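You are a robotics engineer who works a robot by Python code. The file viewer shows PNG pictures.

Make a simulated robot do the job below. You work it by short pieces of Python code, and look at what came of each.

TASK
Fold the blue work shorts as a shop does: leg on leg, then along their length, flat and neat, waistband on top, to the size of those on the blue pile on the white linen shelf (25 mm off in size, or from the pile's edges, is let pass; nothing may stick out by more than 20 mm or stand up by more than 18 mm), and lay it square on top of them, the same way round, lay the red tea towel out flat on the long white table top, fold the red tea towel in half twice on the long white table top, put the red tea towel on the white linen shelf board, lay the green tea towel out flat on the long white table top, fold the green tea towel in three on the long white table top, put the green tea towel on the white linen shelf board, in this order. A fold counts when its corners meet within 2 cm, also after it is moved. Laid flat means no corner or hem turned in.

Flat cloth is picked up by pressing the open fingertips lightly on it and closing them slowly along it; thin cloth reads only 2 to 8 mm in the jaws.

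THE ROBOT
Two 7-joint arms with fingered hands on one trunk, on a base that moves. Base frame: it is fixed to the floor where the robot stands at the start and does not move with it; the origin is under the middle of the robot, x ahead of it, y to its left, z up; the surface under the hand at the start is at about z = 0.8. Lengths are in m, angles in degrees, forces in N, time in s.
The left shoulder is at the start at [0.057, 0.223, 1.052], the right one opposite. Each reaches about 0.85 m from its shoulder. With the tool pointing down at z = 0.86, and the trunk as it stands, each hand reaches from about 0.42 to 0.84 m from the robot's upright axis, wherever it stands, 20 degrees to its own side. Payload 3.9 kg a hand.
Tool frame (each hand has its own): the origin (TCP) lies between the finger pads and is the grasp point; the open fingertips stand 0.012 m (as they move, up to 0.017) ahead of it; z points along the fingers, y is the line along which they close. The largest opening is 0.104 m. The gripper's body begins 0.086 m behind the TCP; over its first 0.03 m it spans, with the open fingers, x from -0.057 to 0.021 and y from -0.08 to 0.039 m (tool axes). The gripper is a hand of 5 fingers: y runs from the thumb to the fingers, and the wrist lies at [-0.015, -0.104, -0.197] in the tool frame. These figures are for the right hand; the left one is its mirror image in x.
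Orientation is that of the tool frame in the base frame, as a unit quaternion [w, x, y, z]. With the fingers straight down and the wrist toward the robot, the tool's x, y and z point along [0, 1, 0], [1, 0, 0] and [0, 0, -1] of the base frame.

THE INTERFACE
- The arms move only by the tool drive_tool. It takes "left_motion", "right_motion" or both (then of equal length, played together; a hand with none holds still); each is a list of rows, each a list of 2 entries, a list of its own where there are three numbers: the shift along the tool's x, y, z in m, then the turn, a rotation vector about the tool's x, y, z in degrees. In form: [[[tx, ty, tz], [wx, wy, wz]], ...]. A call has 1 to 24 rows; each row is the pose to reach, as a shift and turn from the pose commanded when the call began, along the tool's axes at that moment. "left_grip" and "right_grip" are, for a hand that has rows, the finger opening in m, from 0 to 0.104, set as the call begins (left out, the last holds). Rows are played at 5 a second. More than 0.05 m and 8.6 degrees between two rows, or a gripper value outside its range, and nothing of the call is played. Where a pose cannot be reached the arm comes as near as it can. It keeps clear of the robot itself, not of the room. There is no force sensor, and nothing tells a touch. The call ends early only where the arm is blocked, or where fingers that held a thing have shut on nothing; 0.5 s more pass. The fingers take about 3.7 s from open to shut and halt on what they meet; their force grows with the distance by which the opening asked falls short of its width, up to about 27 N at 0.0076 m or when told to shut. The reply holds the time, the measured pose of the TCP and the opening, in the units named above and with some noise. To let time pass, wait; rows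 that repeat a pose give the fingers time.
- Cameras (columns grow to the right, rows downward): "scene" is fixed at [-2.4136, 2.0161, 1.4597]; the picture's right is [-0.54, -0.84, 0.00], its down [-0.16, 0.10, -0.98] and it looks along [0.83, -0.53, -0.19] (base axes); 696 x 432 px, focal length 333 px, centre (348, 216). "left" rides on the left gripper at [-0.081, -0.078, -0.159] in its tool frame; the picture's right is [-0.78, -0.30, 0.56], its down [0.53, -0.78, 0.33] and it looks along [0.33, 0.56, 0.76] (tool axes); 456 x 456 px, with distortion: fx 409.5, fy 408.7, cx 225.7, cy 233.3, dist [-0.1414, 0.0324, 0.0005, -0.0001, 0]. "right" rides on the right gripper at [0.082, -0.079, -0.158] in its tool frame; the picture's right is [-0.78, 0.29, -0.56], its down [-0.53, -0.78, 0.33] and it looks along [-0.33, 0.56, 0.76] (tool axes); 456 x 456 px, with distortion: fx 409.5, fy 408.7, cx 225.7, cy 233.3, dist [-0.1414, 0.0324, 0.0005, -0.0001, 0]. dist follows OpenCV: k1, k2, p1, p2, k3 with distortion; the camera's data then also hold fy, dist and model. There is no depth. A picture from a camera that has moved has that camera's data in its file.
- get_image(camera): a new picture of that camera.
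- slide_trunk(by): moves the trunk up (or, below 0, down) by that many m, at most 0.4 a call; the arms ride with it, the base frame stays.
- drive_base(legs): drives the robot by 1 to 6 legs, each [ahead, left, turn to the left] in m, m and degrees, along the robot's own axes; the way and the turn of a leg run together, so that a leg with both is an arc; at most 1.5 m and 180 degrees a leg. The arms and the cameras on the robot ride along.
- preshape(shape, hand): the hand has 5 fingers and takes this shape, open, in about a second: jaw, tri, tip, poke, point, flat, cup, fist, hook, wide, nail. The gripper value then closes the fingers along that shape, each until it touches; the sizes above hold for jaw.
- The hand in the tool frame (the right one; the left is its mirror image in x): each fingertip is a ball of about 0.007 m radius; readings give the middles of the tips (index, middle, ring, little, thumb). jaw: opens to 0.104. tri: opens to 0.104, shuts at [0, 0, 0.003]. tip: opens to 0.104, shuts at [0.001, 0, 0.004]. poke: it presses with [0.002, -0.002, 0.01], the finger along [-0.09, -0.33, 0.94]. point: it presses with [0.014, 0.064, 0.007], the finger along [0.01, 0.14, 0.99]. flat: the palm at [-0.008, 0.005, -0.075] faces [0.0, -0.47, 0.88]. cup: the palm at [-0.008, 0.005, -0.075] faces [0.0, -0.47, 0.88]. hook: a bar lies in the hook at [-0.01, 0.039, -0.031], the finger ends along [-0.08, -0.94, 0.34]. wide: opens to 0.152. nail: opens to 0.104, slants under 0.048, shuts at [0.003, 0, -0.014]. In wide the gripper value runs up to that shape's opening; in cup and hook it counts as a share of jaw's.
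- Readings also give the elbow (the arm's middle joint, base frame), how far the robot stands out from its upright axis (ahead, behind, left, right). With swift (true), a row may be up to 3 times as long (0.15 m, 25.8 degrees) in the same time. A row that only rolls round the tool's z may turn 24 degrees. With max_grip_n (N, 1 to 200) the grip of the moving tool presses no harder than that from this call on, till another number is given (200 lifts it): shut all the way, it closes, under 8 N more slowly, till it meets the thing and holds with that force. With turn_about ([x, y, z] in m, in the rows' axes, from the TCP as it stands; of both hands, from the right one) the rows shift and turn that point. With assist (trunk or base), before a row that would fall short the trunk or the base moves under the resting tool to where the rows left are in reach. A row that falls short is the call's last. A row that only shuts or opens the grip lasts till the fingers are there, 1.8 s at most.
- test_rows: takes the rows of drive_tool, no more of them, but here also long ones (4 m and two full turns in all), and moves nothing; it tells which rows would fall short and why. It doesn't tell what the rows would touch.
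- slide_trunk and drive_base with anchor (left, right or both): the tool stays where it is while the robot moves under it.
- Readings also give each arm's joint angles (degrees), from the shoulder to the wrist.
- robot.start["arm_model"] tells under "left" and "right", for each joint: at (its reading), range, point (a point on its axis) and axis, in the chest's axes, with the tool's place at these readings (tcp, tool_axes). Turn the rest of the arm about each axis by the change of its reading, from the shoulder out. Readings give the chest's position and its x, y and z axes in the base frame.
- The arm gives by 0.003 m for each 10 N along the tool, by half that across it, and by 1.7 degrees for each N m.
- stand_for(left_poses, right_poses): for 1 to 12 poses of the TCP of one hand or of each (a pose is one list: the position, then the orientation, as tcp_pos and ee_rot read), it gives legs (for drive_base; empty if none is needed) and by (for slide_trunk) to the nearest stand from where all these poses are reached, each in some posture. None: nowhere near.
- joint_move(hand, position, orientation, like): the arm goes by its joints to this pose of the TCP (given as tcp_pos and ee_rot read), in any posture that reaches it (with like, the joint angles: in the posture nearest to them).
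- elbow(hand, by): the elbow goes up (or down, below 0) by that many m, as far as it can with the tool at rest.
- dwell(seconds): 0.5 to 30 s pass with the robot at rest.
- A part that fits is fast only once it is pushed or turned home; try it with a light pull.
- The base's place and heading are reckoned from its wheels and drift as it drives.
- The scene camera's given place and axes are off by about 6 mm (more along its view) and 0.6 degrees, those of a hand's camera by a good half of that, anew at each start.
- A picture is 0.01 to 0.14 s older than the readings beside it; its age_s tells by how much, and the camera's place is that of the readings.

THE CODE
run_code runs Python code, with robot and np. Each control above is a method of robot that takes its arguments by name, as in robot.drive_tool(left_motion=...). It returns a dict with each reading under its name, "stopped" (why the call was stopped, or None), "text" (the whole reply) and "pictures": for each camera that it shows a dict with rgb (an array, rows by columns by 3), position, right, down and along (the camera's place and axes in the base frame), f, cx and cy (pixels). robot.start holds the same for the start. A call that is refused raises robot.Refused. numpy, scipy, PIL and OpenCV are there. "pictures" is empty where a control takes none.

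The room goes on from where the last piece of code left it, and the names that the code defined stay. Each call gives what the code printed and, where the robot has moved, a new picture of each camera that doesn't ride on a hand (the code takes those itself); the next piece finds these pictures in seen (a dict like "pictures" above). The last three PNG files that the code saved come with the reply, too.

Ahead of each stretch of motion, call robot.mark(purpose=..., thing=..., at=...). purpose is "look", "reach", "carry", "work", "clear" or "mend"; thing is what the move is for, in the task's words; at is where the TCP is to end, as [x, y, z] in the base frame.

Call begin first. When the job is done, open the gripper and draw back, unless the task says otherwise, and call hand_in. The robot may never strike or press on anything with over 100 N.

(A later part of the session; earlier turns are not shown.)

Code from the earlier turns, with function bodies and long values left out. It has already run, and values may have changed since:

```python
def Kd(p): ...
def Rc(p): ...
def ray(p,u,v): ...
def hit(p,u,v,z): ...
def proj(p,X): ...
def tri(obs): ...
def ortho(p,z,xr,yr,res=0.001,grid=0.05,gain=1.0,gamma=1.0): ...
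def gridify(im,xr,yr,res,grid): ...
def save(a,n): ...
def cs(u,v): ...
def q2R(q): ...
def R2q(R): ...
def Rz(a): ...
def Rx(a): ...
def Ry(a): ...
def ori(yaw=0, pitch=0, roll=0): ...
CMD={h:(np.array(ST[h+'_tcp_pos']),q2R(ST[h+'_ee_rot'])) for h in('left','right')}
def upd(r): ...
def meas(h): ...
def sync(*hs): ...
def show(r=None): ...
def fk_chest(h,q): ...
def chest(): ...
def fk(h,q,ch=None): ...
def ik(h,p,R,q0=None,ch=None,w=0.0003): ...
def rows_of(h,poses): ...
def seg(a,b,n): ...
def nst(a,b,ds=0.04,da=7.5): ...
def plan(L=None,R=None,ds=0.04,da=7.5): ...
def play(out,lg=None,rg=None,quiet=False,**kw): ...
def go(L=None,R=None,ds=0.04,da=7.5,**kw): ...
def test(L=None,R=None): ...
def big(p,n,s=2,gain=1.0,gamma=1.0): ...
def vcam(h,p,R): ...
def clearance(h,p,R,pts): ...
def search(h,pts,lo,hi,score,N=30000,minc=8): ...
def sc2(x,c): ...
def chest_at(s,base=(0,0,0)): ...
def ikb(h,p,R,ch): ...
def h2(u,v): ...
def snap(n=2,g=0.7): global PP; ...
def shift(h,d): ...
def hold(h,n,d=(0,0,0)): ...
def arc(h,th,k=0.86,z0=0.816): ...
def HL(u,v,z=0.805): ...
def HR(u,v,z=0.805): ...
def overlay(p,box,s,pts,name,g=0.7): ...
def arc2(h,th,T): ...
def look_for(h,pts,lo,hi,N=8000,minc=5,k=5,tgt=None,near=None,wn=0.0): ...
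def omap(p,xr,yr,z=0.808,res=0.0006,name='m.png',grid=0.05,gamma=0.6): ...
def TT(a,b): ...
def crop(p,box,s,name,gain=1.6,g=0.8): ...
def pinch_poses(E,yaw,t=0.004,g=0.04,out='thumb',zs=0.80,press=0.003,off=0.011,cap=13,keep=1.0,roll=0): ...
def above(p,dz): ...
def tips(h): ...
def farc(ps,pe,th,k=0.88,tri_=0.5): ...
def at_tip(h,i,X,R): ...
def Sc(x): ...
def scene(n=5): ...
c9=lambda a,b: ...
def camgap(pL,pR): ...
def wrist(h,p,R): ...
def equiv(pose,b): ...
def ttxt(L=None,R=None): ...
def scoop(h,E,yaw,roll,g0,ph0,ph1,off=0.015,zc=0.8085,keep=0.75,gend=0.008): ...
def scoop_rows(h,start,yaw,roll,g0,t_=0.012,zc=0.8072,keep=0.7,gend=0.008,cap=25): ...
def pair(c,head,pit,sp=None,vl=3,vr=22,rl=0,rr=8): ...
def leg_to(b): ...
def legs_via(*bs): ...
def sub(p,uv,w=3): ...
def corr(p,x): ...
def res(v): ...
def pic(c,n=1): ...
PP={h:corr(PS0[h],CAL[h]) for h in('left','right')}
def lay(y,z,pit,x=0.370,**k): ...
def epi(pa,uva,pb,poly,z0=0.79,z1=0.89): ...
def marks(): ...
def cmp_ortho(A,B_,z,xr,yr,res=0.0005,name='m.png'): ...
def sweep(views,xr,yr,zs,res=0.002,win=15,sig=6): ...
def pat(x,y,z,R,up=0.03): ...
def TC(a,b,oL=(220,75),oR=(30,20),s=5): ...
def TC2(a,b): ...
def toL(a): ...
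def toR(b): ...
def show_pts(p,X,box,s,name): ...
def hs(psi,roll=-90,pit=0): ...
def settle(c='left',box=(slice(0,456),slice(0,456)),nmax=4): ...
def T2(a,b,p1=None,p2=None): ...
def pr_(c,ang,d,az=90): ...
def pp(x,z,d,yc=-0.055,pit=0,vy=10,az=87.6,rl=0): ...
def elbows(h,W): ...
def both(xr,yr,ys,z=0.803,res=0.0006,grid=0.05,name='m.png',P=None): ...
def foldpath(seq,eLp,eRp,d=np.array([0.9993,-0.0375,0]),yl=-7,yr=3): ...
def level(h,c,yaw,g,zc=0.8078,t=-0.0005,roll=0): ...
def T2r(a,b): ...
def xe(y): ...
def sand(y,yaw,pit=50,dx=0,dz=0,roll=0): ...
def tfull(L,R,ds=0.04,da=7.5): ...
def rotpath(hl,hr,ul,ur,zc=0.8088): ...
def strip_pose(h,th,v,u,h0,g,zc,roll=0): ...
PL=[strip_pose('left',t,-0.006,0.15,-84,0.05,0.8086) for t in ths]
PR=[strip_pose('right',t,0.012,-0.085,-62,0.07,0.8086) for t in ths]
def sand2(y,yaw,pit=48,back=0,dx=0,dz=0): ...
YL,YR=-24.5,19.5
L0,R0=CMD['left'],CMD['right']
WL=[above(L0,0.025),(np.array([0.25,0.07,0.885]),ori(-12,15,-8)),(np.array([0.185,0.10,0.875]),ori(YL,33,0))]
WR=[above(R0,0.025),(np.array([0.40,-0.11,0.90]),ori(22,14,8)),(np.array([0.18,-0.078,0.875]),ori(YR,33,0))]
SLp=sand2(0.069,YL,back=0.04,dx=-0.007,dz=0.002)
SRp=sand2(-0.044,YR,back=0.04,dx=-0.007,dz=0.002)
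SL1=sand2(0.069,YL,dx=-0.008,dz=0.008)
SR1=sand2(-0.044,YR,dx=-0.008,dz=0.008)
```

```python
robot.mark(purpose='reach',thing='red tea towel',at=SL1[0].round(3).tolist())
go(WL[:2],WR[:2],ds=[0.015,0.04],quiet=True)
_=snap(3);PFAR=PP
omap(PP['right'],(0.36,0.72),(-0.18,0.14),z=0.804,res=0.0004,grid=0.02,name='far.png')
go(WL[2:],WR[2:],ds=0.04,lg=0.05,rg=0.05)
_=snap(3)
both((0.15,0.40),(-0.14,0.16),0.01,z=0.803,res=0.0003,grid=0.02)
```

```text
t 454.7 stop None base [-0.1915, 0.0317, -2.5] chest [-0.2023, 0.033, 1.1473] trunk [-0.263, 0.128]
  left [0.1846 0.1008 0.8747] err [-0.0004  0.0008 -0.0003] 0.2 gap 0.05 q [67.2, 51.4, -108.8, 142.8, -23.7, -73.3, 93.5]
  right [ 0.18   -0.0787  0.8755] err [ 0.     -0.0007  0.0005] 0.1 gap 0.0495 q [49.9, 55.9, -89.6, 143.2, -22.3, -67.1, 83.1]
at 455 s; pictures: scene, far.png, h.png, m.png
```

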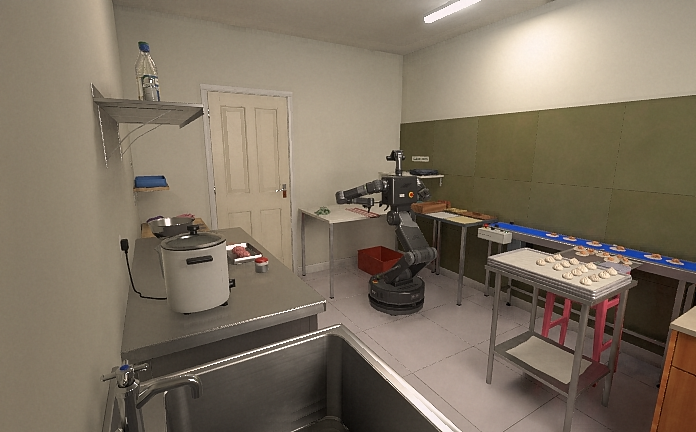

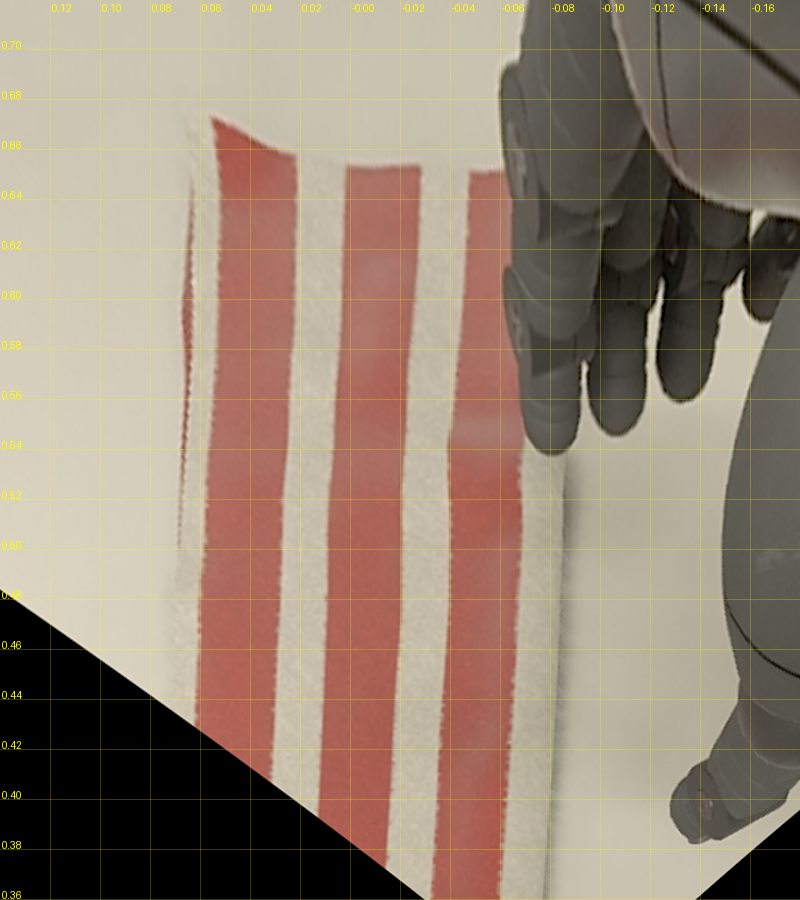

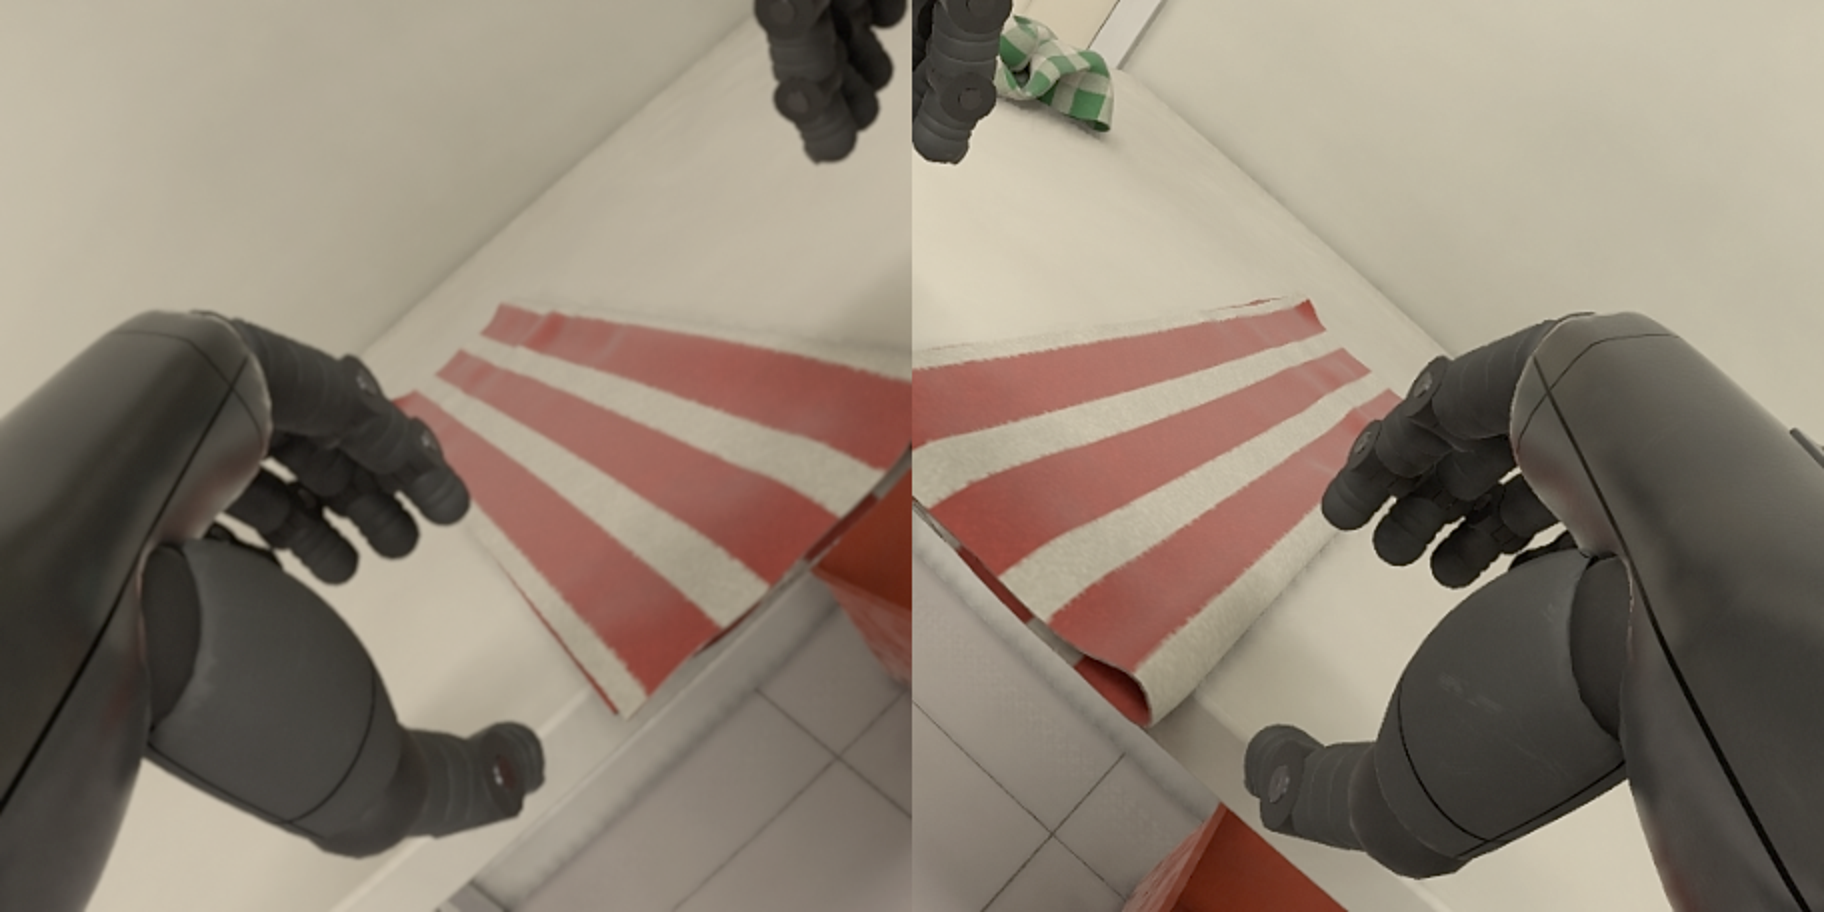

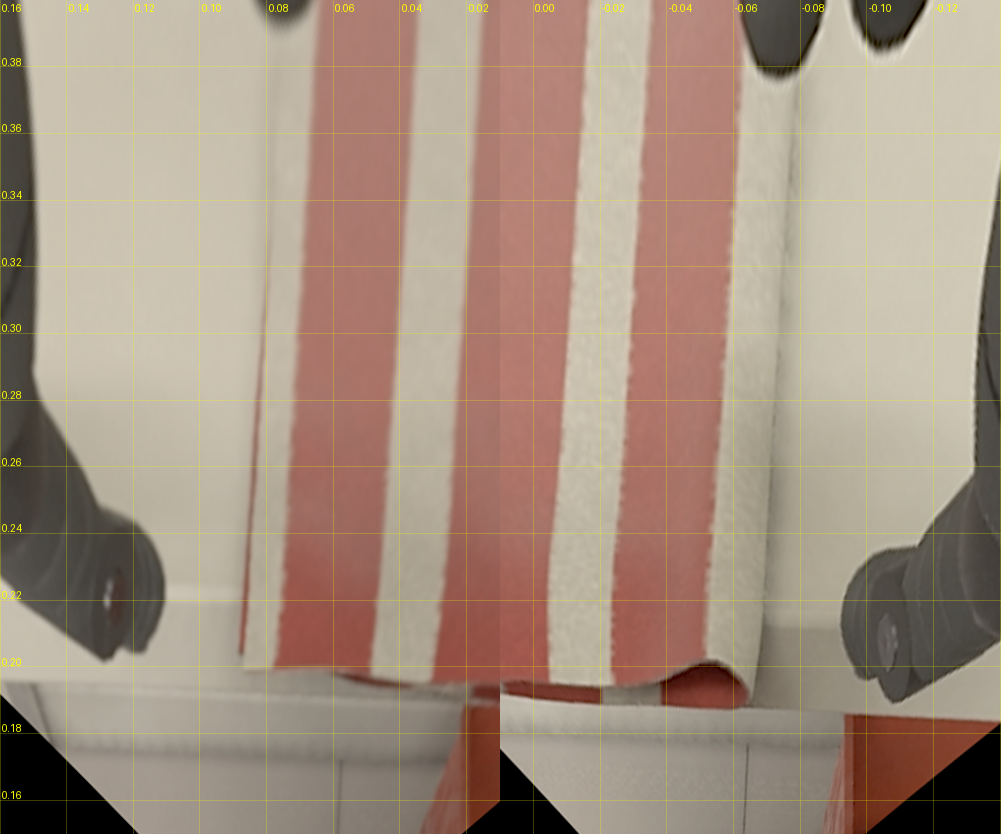

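```python
for a,b in [((767,585),(925,507)),((838,516),(1000,577)),((885,469),(1047,622)),((500,305),(1396,392)),((462,350),(1369,372)),((437,375),(1342,349)),((414,391),(1325,330))]:
    print(TT(a,b))
print('hem corner top',HL(623,716,0.80),'crease bottom',HR(1150,725,0.799),'edge',HL(585,692,0.801),HR(1196,692,0.801))
```

```text
(array([0.205 , 0.0283, 0.7959]), [0.0002, 0.0002])
(array([ 0.2047, -0.0029,  0.7953]), [0.0002, 0.0002])
(array([ 0.2013, -0.0229,  0.7974]), [0.0002, 0.0002])
(array([ 0.5732, -0.0552,  0.8258]), [0.0014, 0.0014])
(array([ 0.6569, -0.0281,  0.8009]), [0.0, 0.0])
(array([0.6589, 0.0008, 0.7996]), [0.0004, 0.0004])
(array([0.6698, 0.0226, 0.7999]), [0.0001, 0.0001])
hem corner top [0.2046 0.087  0.8   ] crease bottom [ 0.1956 -0.0653  0.799 ] edge [0.2242 0.0903 0.801 ] [ 0.2177 -0.0701  0.801 ]
at 455 s; pictures: none, as the robot has not moved
```

```python
yl,yr=0.068,-0.045
SLp=sand2(yl,YL,back=0.032,dx=-0.007,dz=0.002);SRp=sand2(yr,YR,back=0.032,dx=-0.007,dz=0.002)
SL0=sand2(yl,YL,dx=-0.007,dz=0.0);SR0=sand2(yr,YR,dx=-0.007,dz=0.001)
WL=[above(SLp,0.015),SLp,SL0];WR=[above(SRp,0.015),SRp,SR0]
WL[0]=(WL[0][0],ori(YL,45,0));WR[0]=(WR[0][0],ori(YR,45,0))
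t=tfull(WL,WR);print(t)
if t.startswith('every'):
    go(WL,WR,ds=[0.025,0.015,0.012])
    _=snap(3);print(tips('left'),tips('right'))
```

```text
every row is in reach
t 456.7 stop None base [-0.1915, 0.0317, -2.5] chest [-0.2026, 0.0331, 1.1483] trunk [-0.263, 0.128]
  left [0.2196 0.0688 0.8013] err [-0.0005  0.0008  0.0003] 0.2 gap 0.05 q [55.0, 41.2, -112.3, 119.6, -53.8, -72.1, 110.2]
  right [ 0.2151 -0.0456  0.8025] err [ 0.0001 -0.0006  0.0005] 0.2 gap 0.0495 q [38.0, 45.3, -92.3, 120.1, -57.9, -61.0, 102.8]
[[0.2389 0.0528 0.8224]
 [0.2475 0.0683 0.8218]
 [0.2514 0.0852 0.8259]
 [0.2494 0.1027 0.8361]
 [0.201  0.0774 0.7748]] [[ 0.2367 -0.0316  0.8235]
 [ 0.2416 -0.0482  0.8239]
 [ 0.2463 -0.0639  0.8267]
 [ 0.2423 -0.0814  0.836 ]
 [ 0.1962 -0.0525  0.7758]]
at 457 s; pictures: scene, h.png
```

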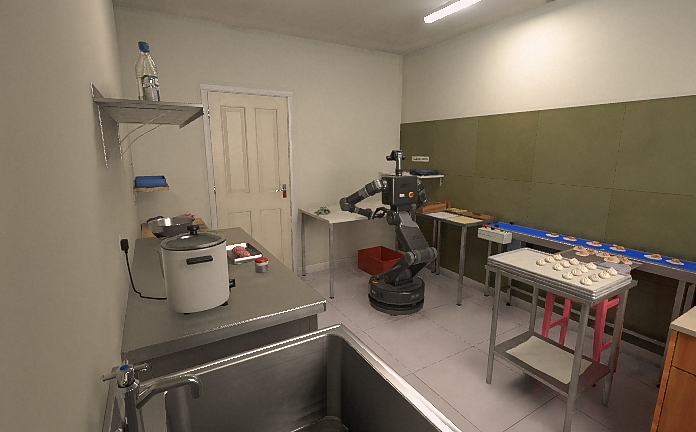

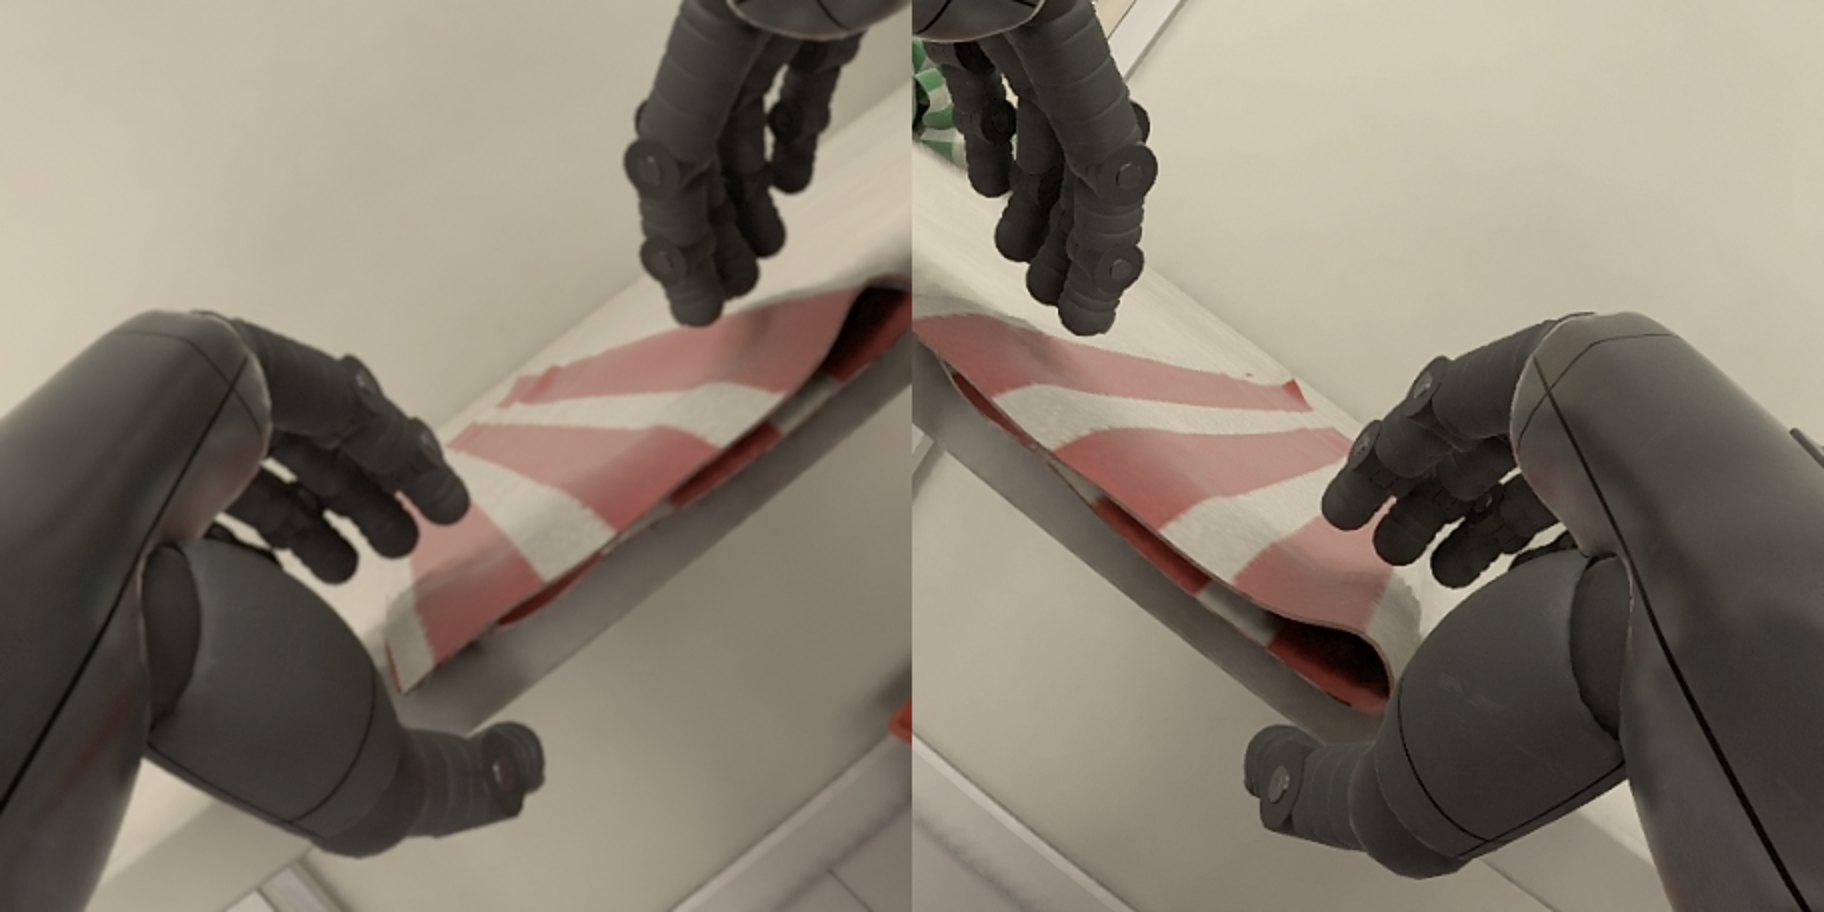

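```python
def thumb_pose(T,R,g): return (np.array(T)-R@np.array([0,-(g/2+0.008),0.003]),R)
def sand_close(y,yaw,g0=0.05,pit=48,tx=-0.012,zt=0.801):
    R=ori(yaw,pit,0);x=xe(y)+tx
    pre=[thumb_pose([x-0.002,y,0.781],R,g0)]
    n=int(np.ceil(g0/0.0056));rows=[]
    for i in range(1,n+3):
        g=max(g0-0.0056*i,0.001);f=min(i/4,1)
        rows.append(thumb_pose([x-0.002*(1-f),y,0.781+(zt-0.781)*f],R,g))
    return pre,rows
pl,rl=sand_close(0.0695,YL);pr,rr=sand_close(-0.046,YR)
print(rl[-1][0],rr[-1][0])
go(pl,pr,ds=0.008,quiet=True)
play({'left':rl,'right':rr},lg=0.0,rg=0.0,max_grip_n=12)
SL=CMD['left'][0].copy();SR=CMD['right'][0].copy()
_=snap(3);print(tips('left'),tips('right'))
```

```text
[0.21827431 0.06806592 0.80932412] [ 0.21318982 -0.04484564  0.80932412]
t 460.9 stop None base [-0.1915, 0.0317, -2.5] chest [-0.203, 0.033, 1.1482] trunk [-0.263, 0.128]
  left [0.2189 0.0686 0.8102] err [0.0006 0.0005 0.0009] 0.3 gap 0.0 q [55.6, 41.7, -112.0, 121.1, -53.1, -72.3, 109.1]
  right [ 0.2132 -0.0446  0.8105] err [0.     0.0002 0.0012] 0.2 gap 0.0 q [37.7, 45.6, -91.4, 121.7, -57.0, -61.1, 101.2]
[[0.2216 0.061  0.8105]
 [0.2309 0.076  0.8086]
 [0.2305 0.0937 0.8106]
 [0.2294 0.11   0.8202]
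 [0.216  0.0708 0.8   ]] [[ 0.2157 -0.0375  0.8106]
 [ 0.2232 -0.0529  0.8095]
 [ 0.2228 -0.0708  0.809 ]
 [ 0.2195 -0.0863  0.82  ]
 [ 0.2083 -0.0472  0.7975]]
at 461 s; pictures: scene, h.png
```

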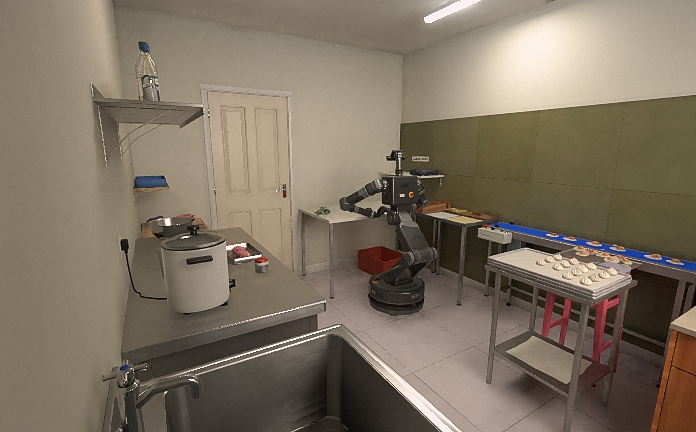

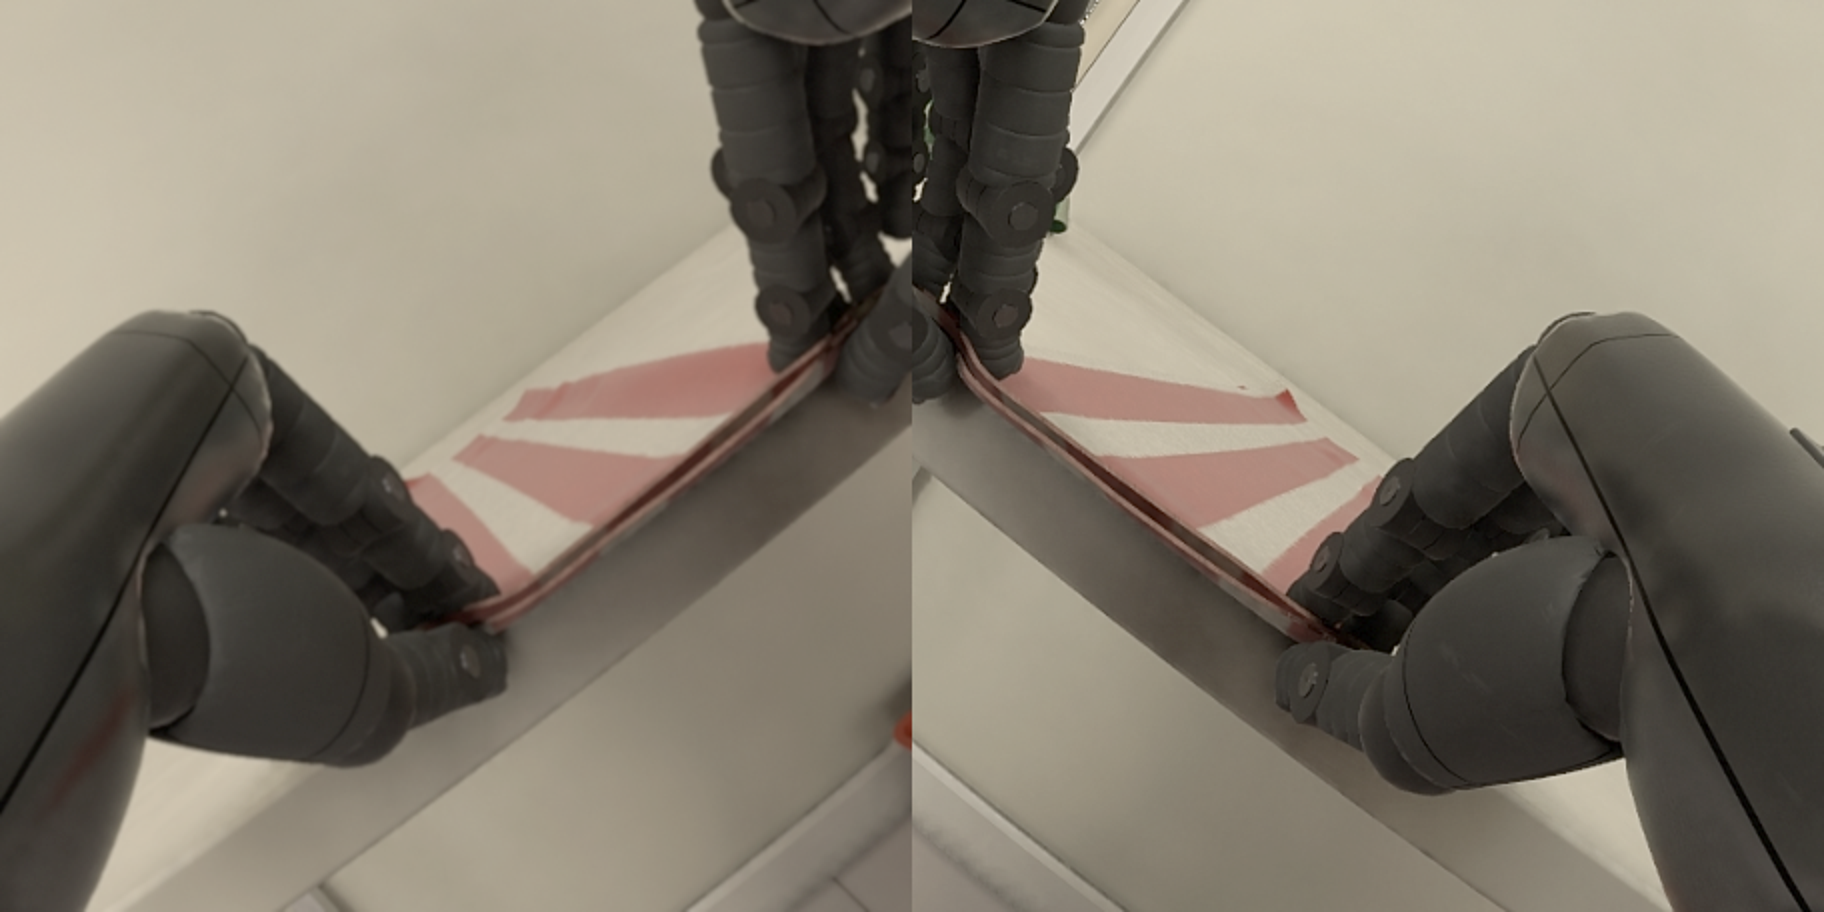

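```python
RL0,RR0=CMD['left'][1],CMD['right'][1]
dh=-3.0;dv=np.array([np.cos(np.radians(dh)),np.sin(np.radians(dh)),0])
def rotf(R,ph): return Rz(dh)@Ry(ph)@Rz(-dh)@R
def fp(seq,sp=0.0):
    lat=np.array([-dv[1],dv[0],0])
    return [(SL*[1,1,0]+dv*dx+lat*sp+[0,0,z],rotf(RL0,ph)) for dx,z,ph in seq],[(SR*[1,1,0]+dv*dx-lat*sp+[0,0,z],rotf(RR0,ph)) for dx,z,ph in seq]
robot.mark(purpose='work',thing='red tea towel',at=[0.63,0.045,0.83])
WL,WR=fp([(0.0,0.818,0),(0.02,0.836,4),(0.05,0.862,10)])
go(WL,WR,ds=[0.005,0.015,0.02])
_=snap(3)
```

```text
t 463.6 stop None base [-0.1915, 0.0317, -2.5] chest [-0.2021, 0.0331, 1.1487] trunk [-0.263, 0.128]
  left [0.269  0.0661 0.8614] err [ 0.0008  0.0007 -0.0006] 0.3 gap 0.0 q [68.8, 43.9, -106.0, 125.4, -26.1, -63.6, 103.2]
  right [ 0.2627 -0.0476  0.8618] err [-0.0004 -0.0001 -0.0002] 0.2 gap 0.0 q [51.6, 47.0, -86.7, 126.3, -25.8, -57.7, 91.2]
at 464 s; pictures: scene, h.png
```

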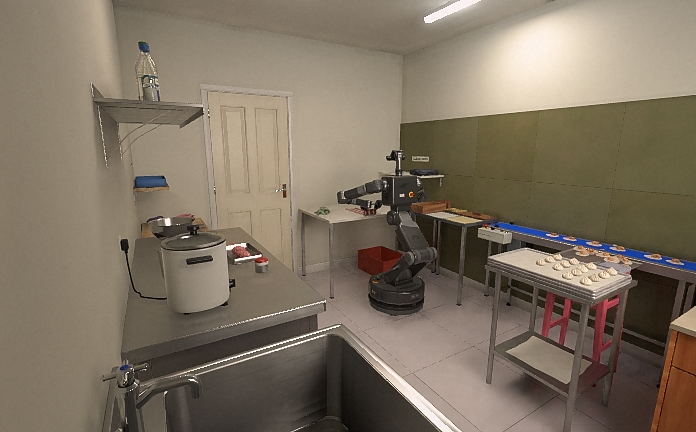

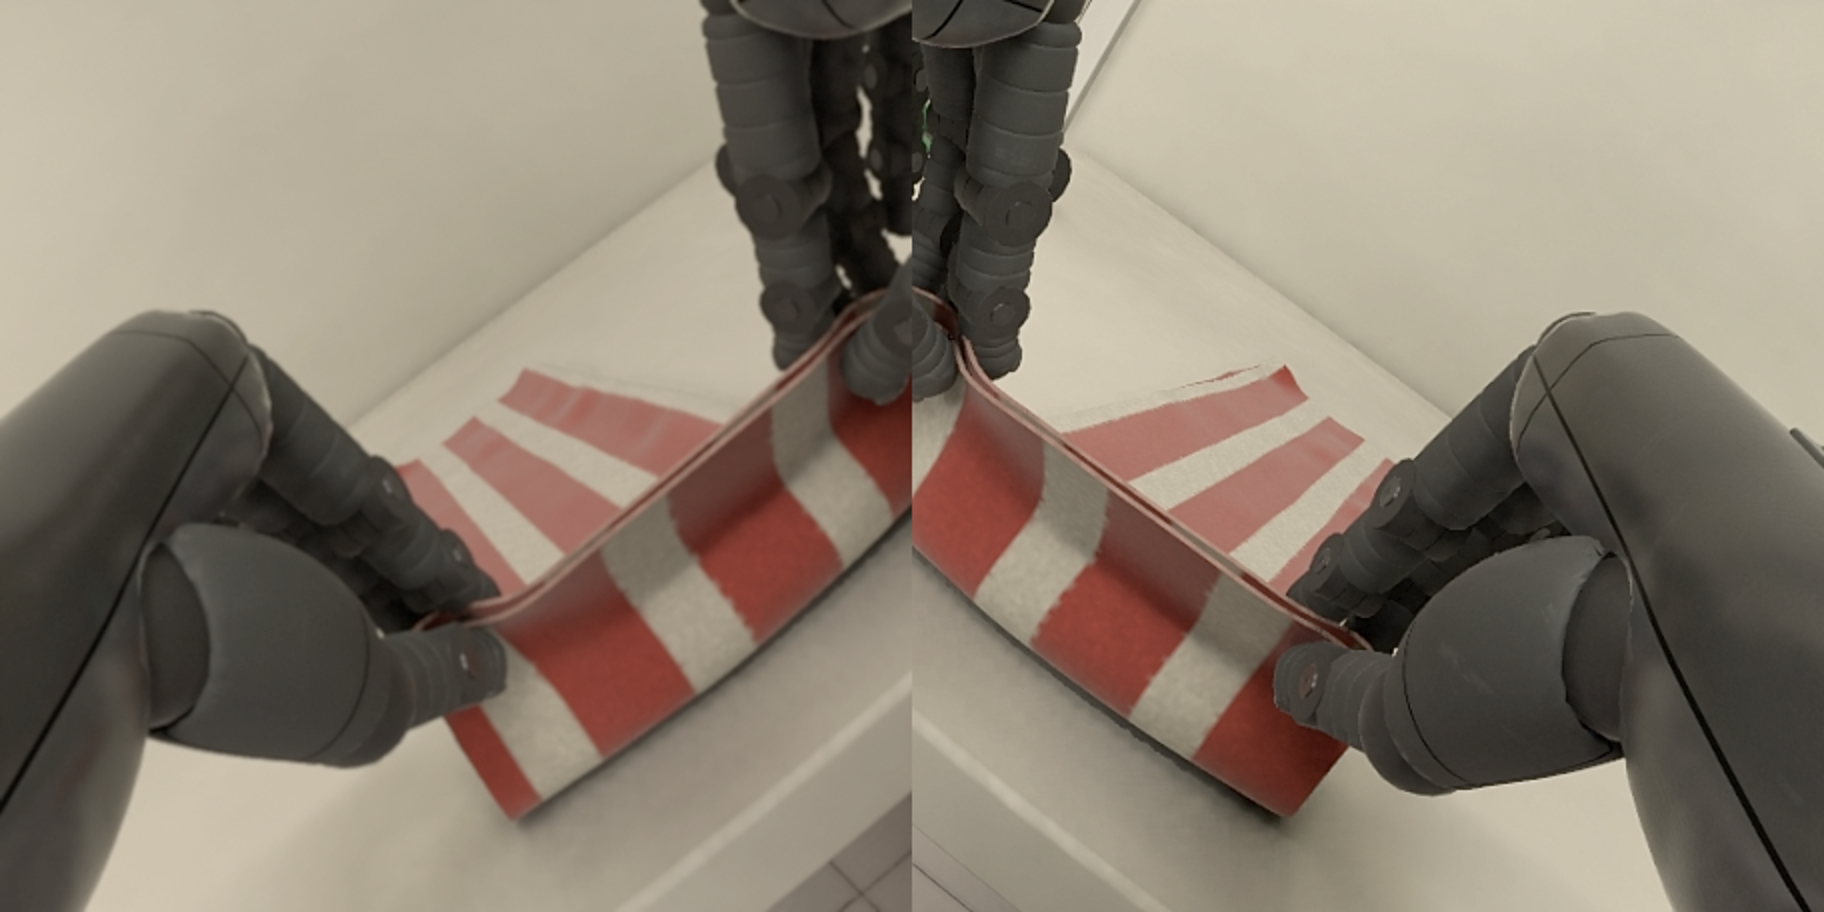

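```python
WL,WR=fp([(0.09,0.902,22),(0.13,0.944,36)])
t=tfull(WL,WR);print(t)
go(WL,WR,ds=0.025,da=6,quiet=True)
r=robot.drive_base(legs=[[0.16,0,0]]);upd(r);sync('left','right');show()
_=snap(3)
both((0.40,0.74),(-0.16,0.14),-0.01,z=0.804,res=0.0004,grid=0.02)
```

```text
every row is in reach
t 467.7 stop None base [-0.034, 0.0252, -2.3] chest [-0.0414, 0.0262, 1.148] trunk [-0.263, 0.128]
  left [0.5087 0.0549 0.942 ] err [0. 0. 0.] 0.0 gap 0.0 q [98.3, 39.7, -103.9, 110.2, 42.6, -45.5, 81.5]
  right [ 0.5024 -0.0588  0.9422] err [0. 0. 0.] 0.0 gap 0.0 q [82.1, 42.9, -84.1, 111.5, 42.1, -53.7, 69.7]
at 468 s; pictures: scene, h.png, m.png
```

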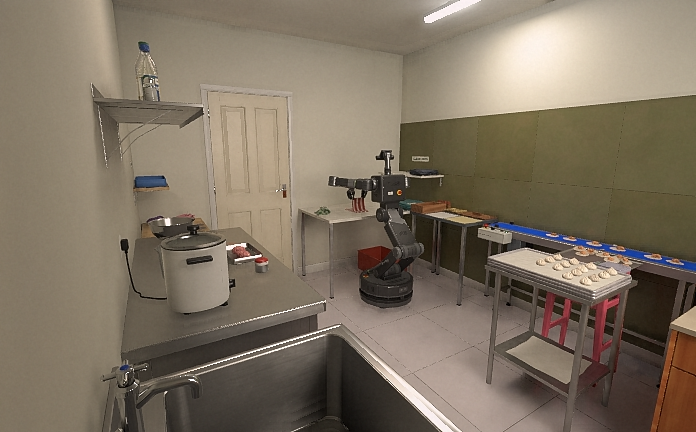

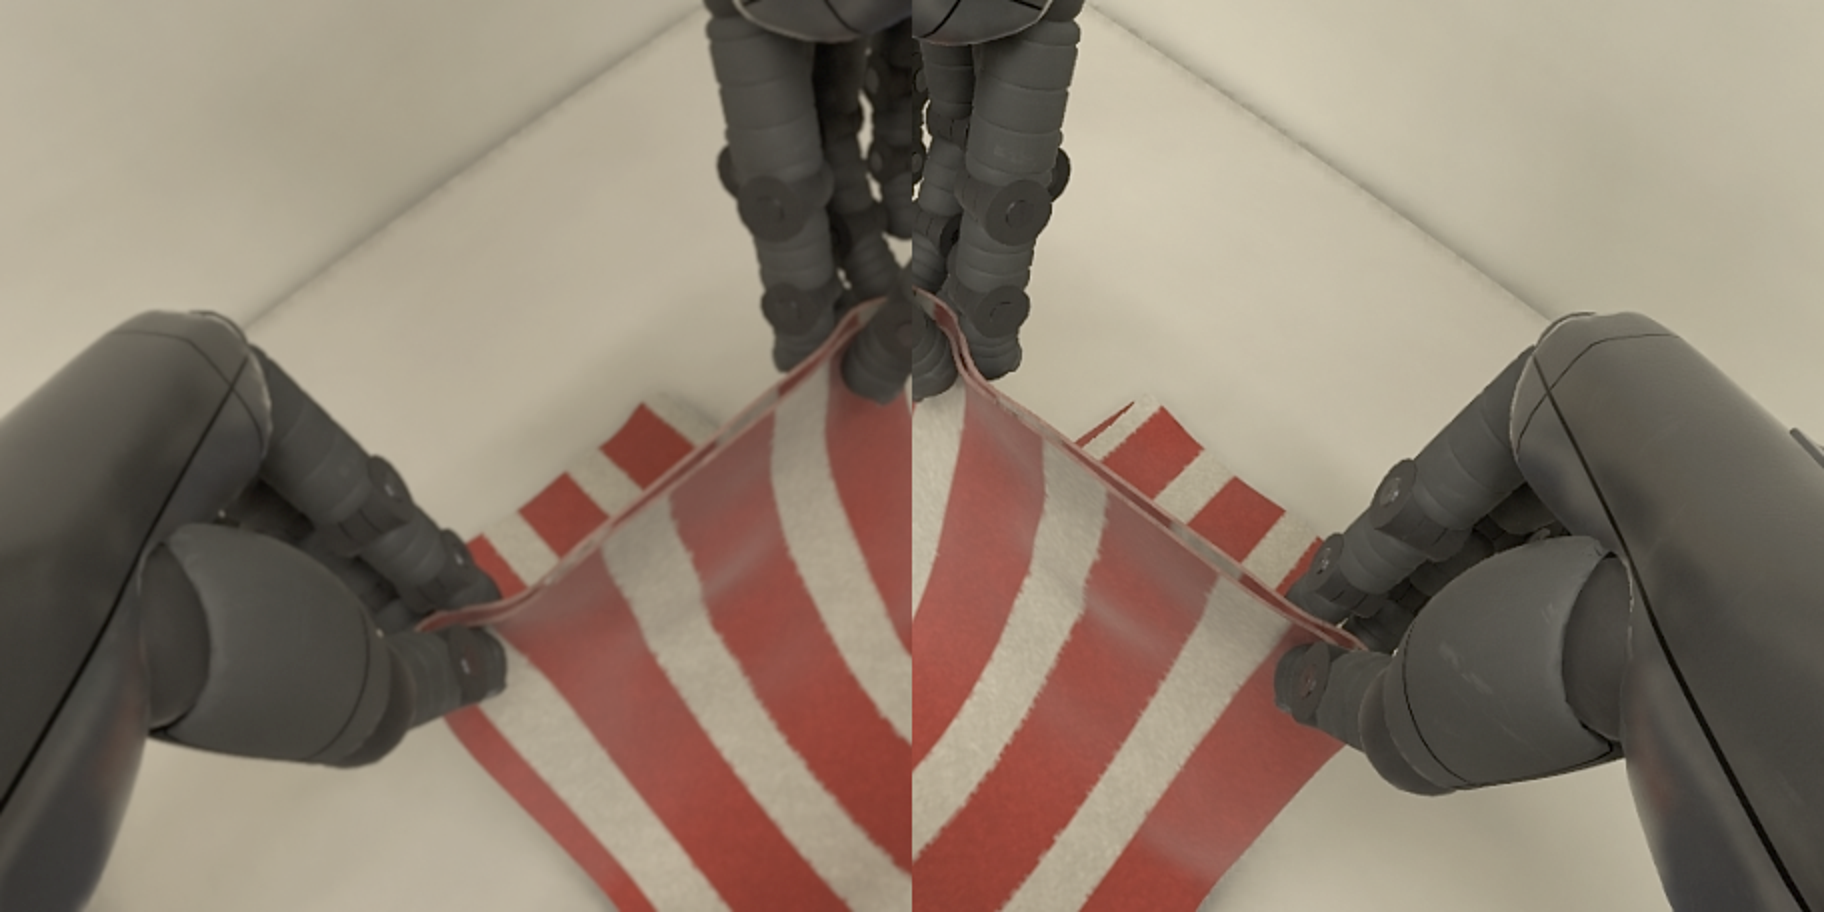

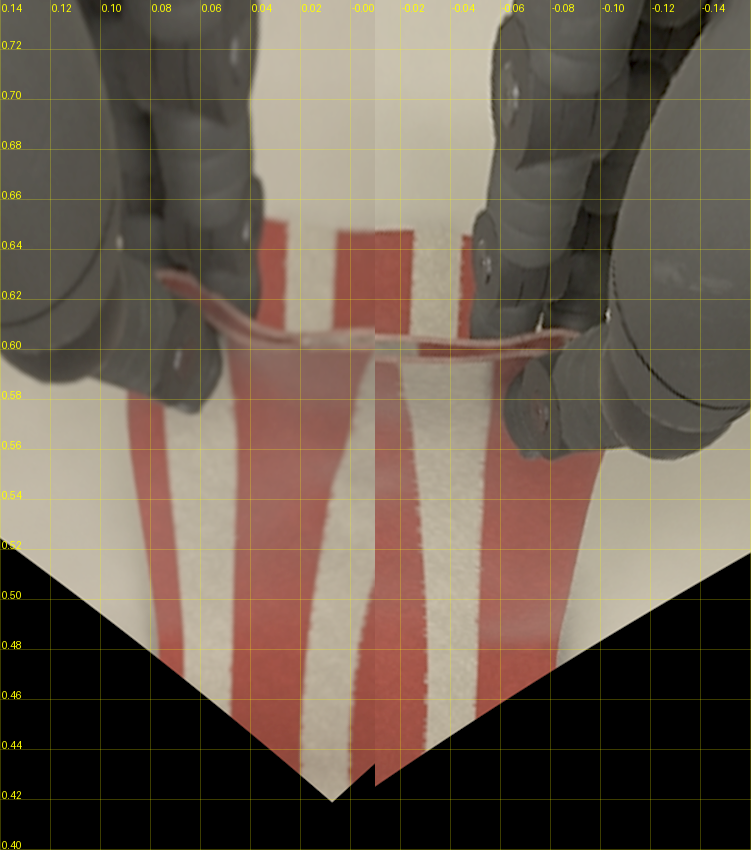

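```python
print('far end')
for a,b in [((600,449),(1316,538)),((567,472),(1285,511)),((519,511),(1234,476)),((485,535),(1203,447))]: print(TT(a,b))
print('hem corner',HR(1150,394,0.807),HR(1133,402,0.803),'red1',HR(1163,405,0.807),' crease',HL(643,402,0.81),HL(667,390,0.808))
print('held hem')
for a,b in [((779,399),(1214,575)),((668,493),(1109,488)),((603,545),(1042,437))]: print(TT(a,b))
```

```text
far end
(array([ 0.6453, -0.0449,  0.803 ]), [0.0001, 0.0001])
(array([ 0.6473, -0.0253,  0.8037]), [0.0004, 0.0004])
(array([0.6484, 0.0046, 0.8027]), [0.0003, 0.0003])
(array([0.6487, 0.0246, 0.8056]), [0.0011, 0.0011])
hem corner [0.658  0.0622 0.807 ] [0.6508 0.0663 0.803 ] red1 [0.6568 0.0536 0.807 ]  crease [ 0.6444 -0.0748  0.81  ] [ 0.6423 -0.0879  0.808 ]
held hem
(array([ 0.4852, -0.032 ,  0.9502]), [0.0008, 0.0008])
(array([ 4.911e-01, -8.000e-04,  9.447e-01]), [0.0003, 0.0003])
(array([0.491 , 0.0183, 0.9458]), [0.0003, 0.0003])
at 468 s; pictures: none, as the robot has not moved
```

```python
def lp(xl,xr,yl,yr,z,ph,un=0):
    return (np.array([xl,yl,z]),Rz(un)@rotf(RL0,ph)),(np.array([xr,yr,z]),Rz(-un)@rotf(RR0,ph))
S=[lp(0.552,0.545,0.0515,-0.0625,0.898,50,2),lp(0.592,0.585,0.049,-0.0655,0.860,63,4),lp(0.626,0.619,0.047,-0.068,0.830,70,5)]
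WL=[s[0] for s in S];WR=[s[1] for s in S]
t=tfull(WL,WR);print(t)
if t.startswith('every'):
    go(WL,WR,ds=0.018,da=5)
    _=snap(3)
    both((0.46,0.72),(-0.16,0.14),-0.01,z=0.806,res=0.0003,grid=0.02)
```

```text
every row is in reach
t 470.8 stop None base [-0.0339, 0.0252, -2.3] chest [-0.0411, 0.0262, 1.1476] trunk [-0.263, 0.128]
  left [0.6254 0.0464 0.8302] err [-0.0006 -0.0006  0.0002] 0.2 gap 0.0 q [84.4, 6.5, -95.0, 29.9, 105.4, -57.1, 17.5]
  right [ 0.6188 -0.0678  0.8307] err [-0.0002  0.0002  0.0007] 0.2 gap 0.0 q [79.7, 11.2, -79.0, 35.9, 89.6, -60.7, 20.3]
at 471 s; pictures: scene, h.png, m.png
```

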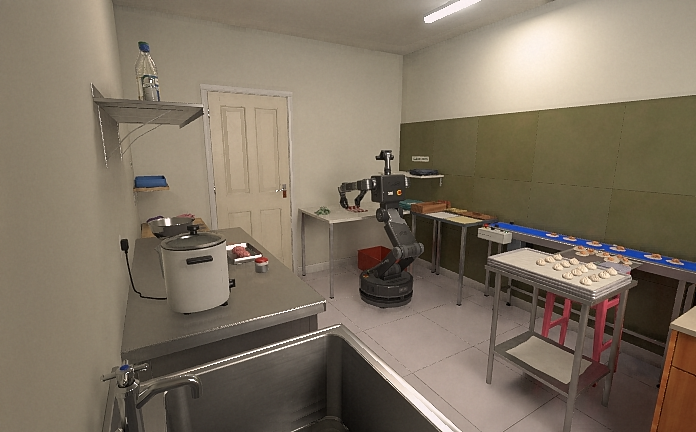

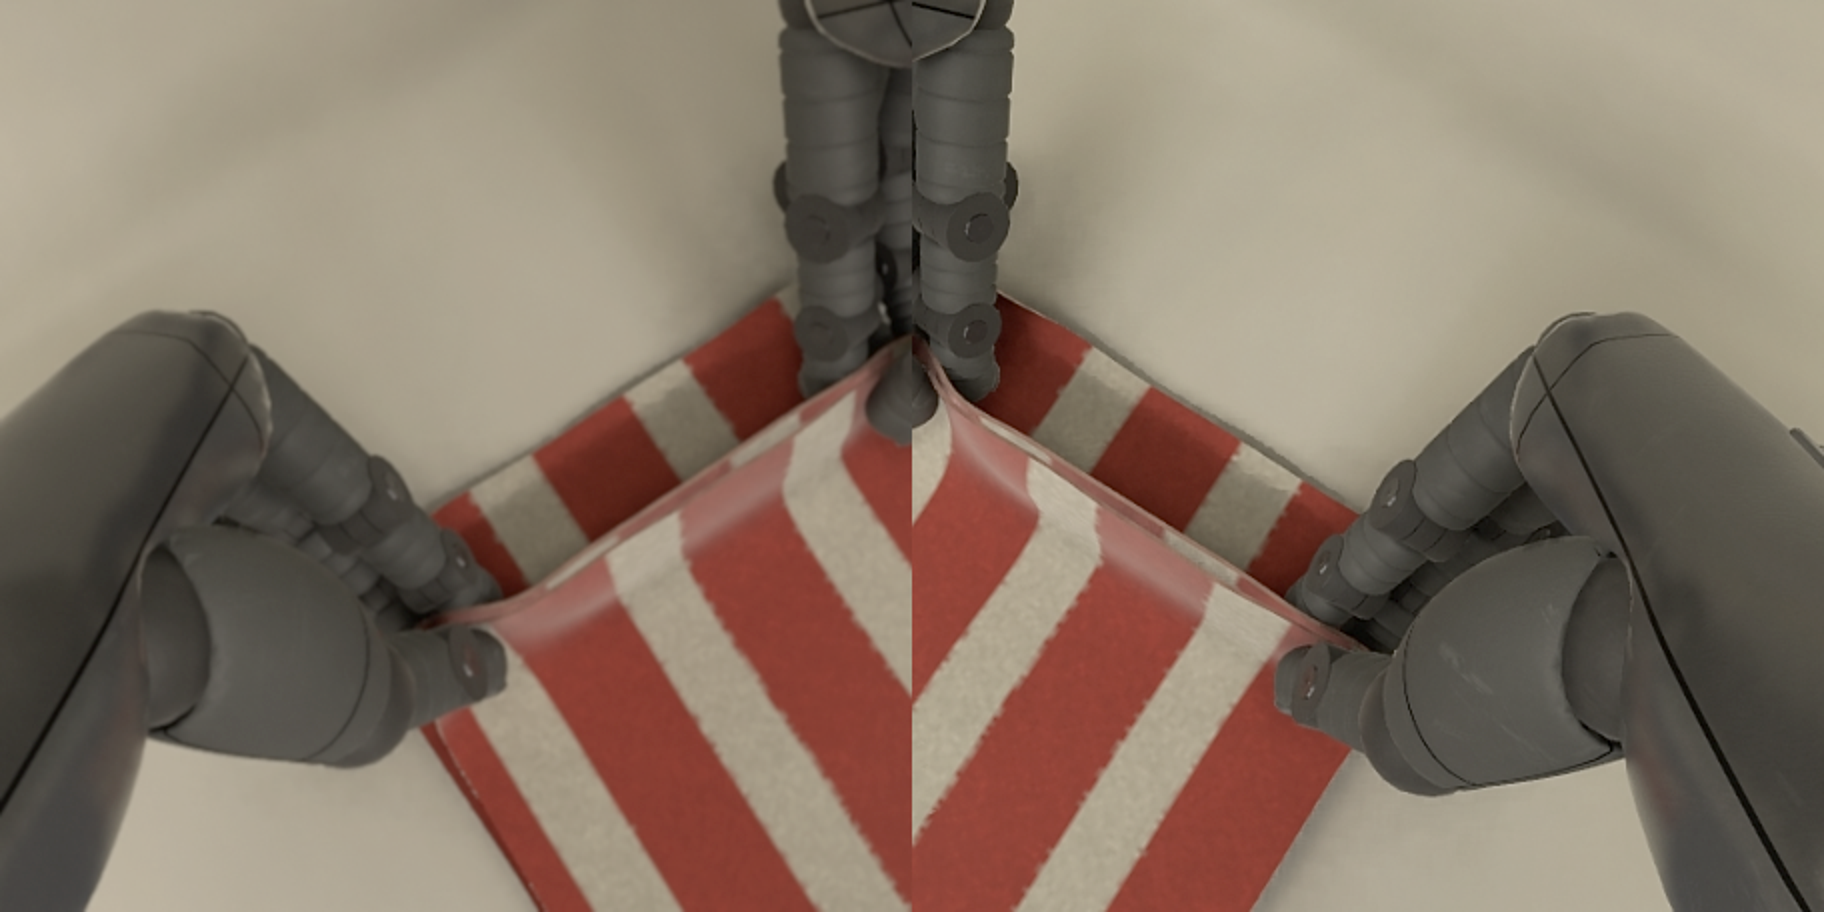

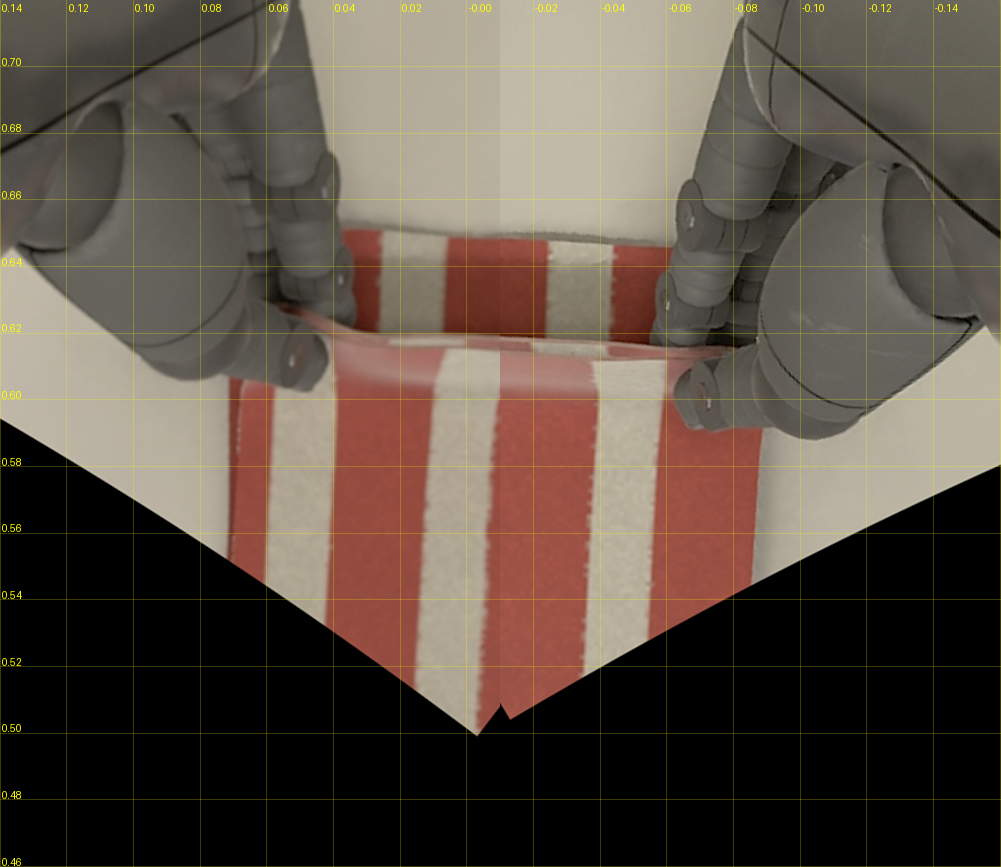

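```python
def prof(PLs,PRs):
    PRs=np.array(PRs,float);d=np.r_[0,np.cumsum(np.linalg.norm(np.diff(PRs,axis=0),axis=1))]
    ss=np.linspace(0,d[-1],300);cand=np.c_[np.interp(ss,d,PRs[:,0]),np.interp(ss,d,PRs[:,1])]
    out=[]
    for a in PLs:
        best=min((tri([(PP['left'],*h2(*a)),(PP['right'],*h2(b[0]-912,b[1]))]) for b in cand),key=lambda r:max(r[1]))
        out.append(best[0])
    return np.array(out)
X=prof([(678,510),(682,535),(686,560),(706,603),(760,680),(820,770)],[(1097,500),(1099,530),(1100,555),(1075,600),(1010,700),(950,790),(915,840)])
print(X.round(4));s=np.linalg.norm(np.diff(X,axis=0),axis=1).sum();print('lands at',X[-1,0]+s)
print(TT((678,510),(1097,503)),TT((608,555),(1029,458)),TT((795,436),(1213,585)))
print(TT((625,398),(1240,442)),TT((533,456),(1150,385)))
```

```text
[[ 0.6122 -0.0092  0.839 ]
 [ 0.6076 -0.0094  0.8251]
 [ 0.6023 -0.0092  0.8111]
 [ 0.5902 -0.008   0.8037]
 [ 0.5666 -0.0072  0.8037]
 [ 0.5397 -0.0058  0.8037]]
lands at 0.6340791695088321
(array([ 0.6123, -0.0092,  0.8393]), [0.0001, 0.0001]) (array([0.6133, 0.0095, 0.8397]), [0.0002, 0.0002]) (array([ 0.6096, -0.0408,  0.8399]), [0.0003, 0.0003])
(array([ 0.647 , -0.0242,  0.806 ]), [0.0004, 0.0004]) (array([0.6489, 0.0054, 0.805 ]), [0.0005, 0.0005])
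at 471 s; pictures: none, as the robot has not moved
```

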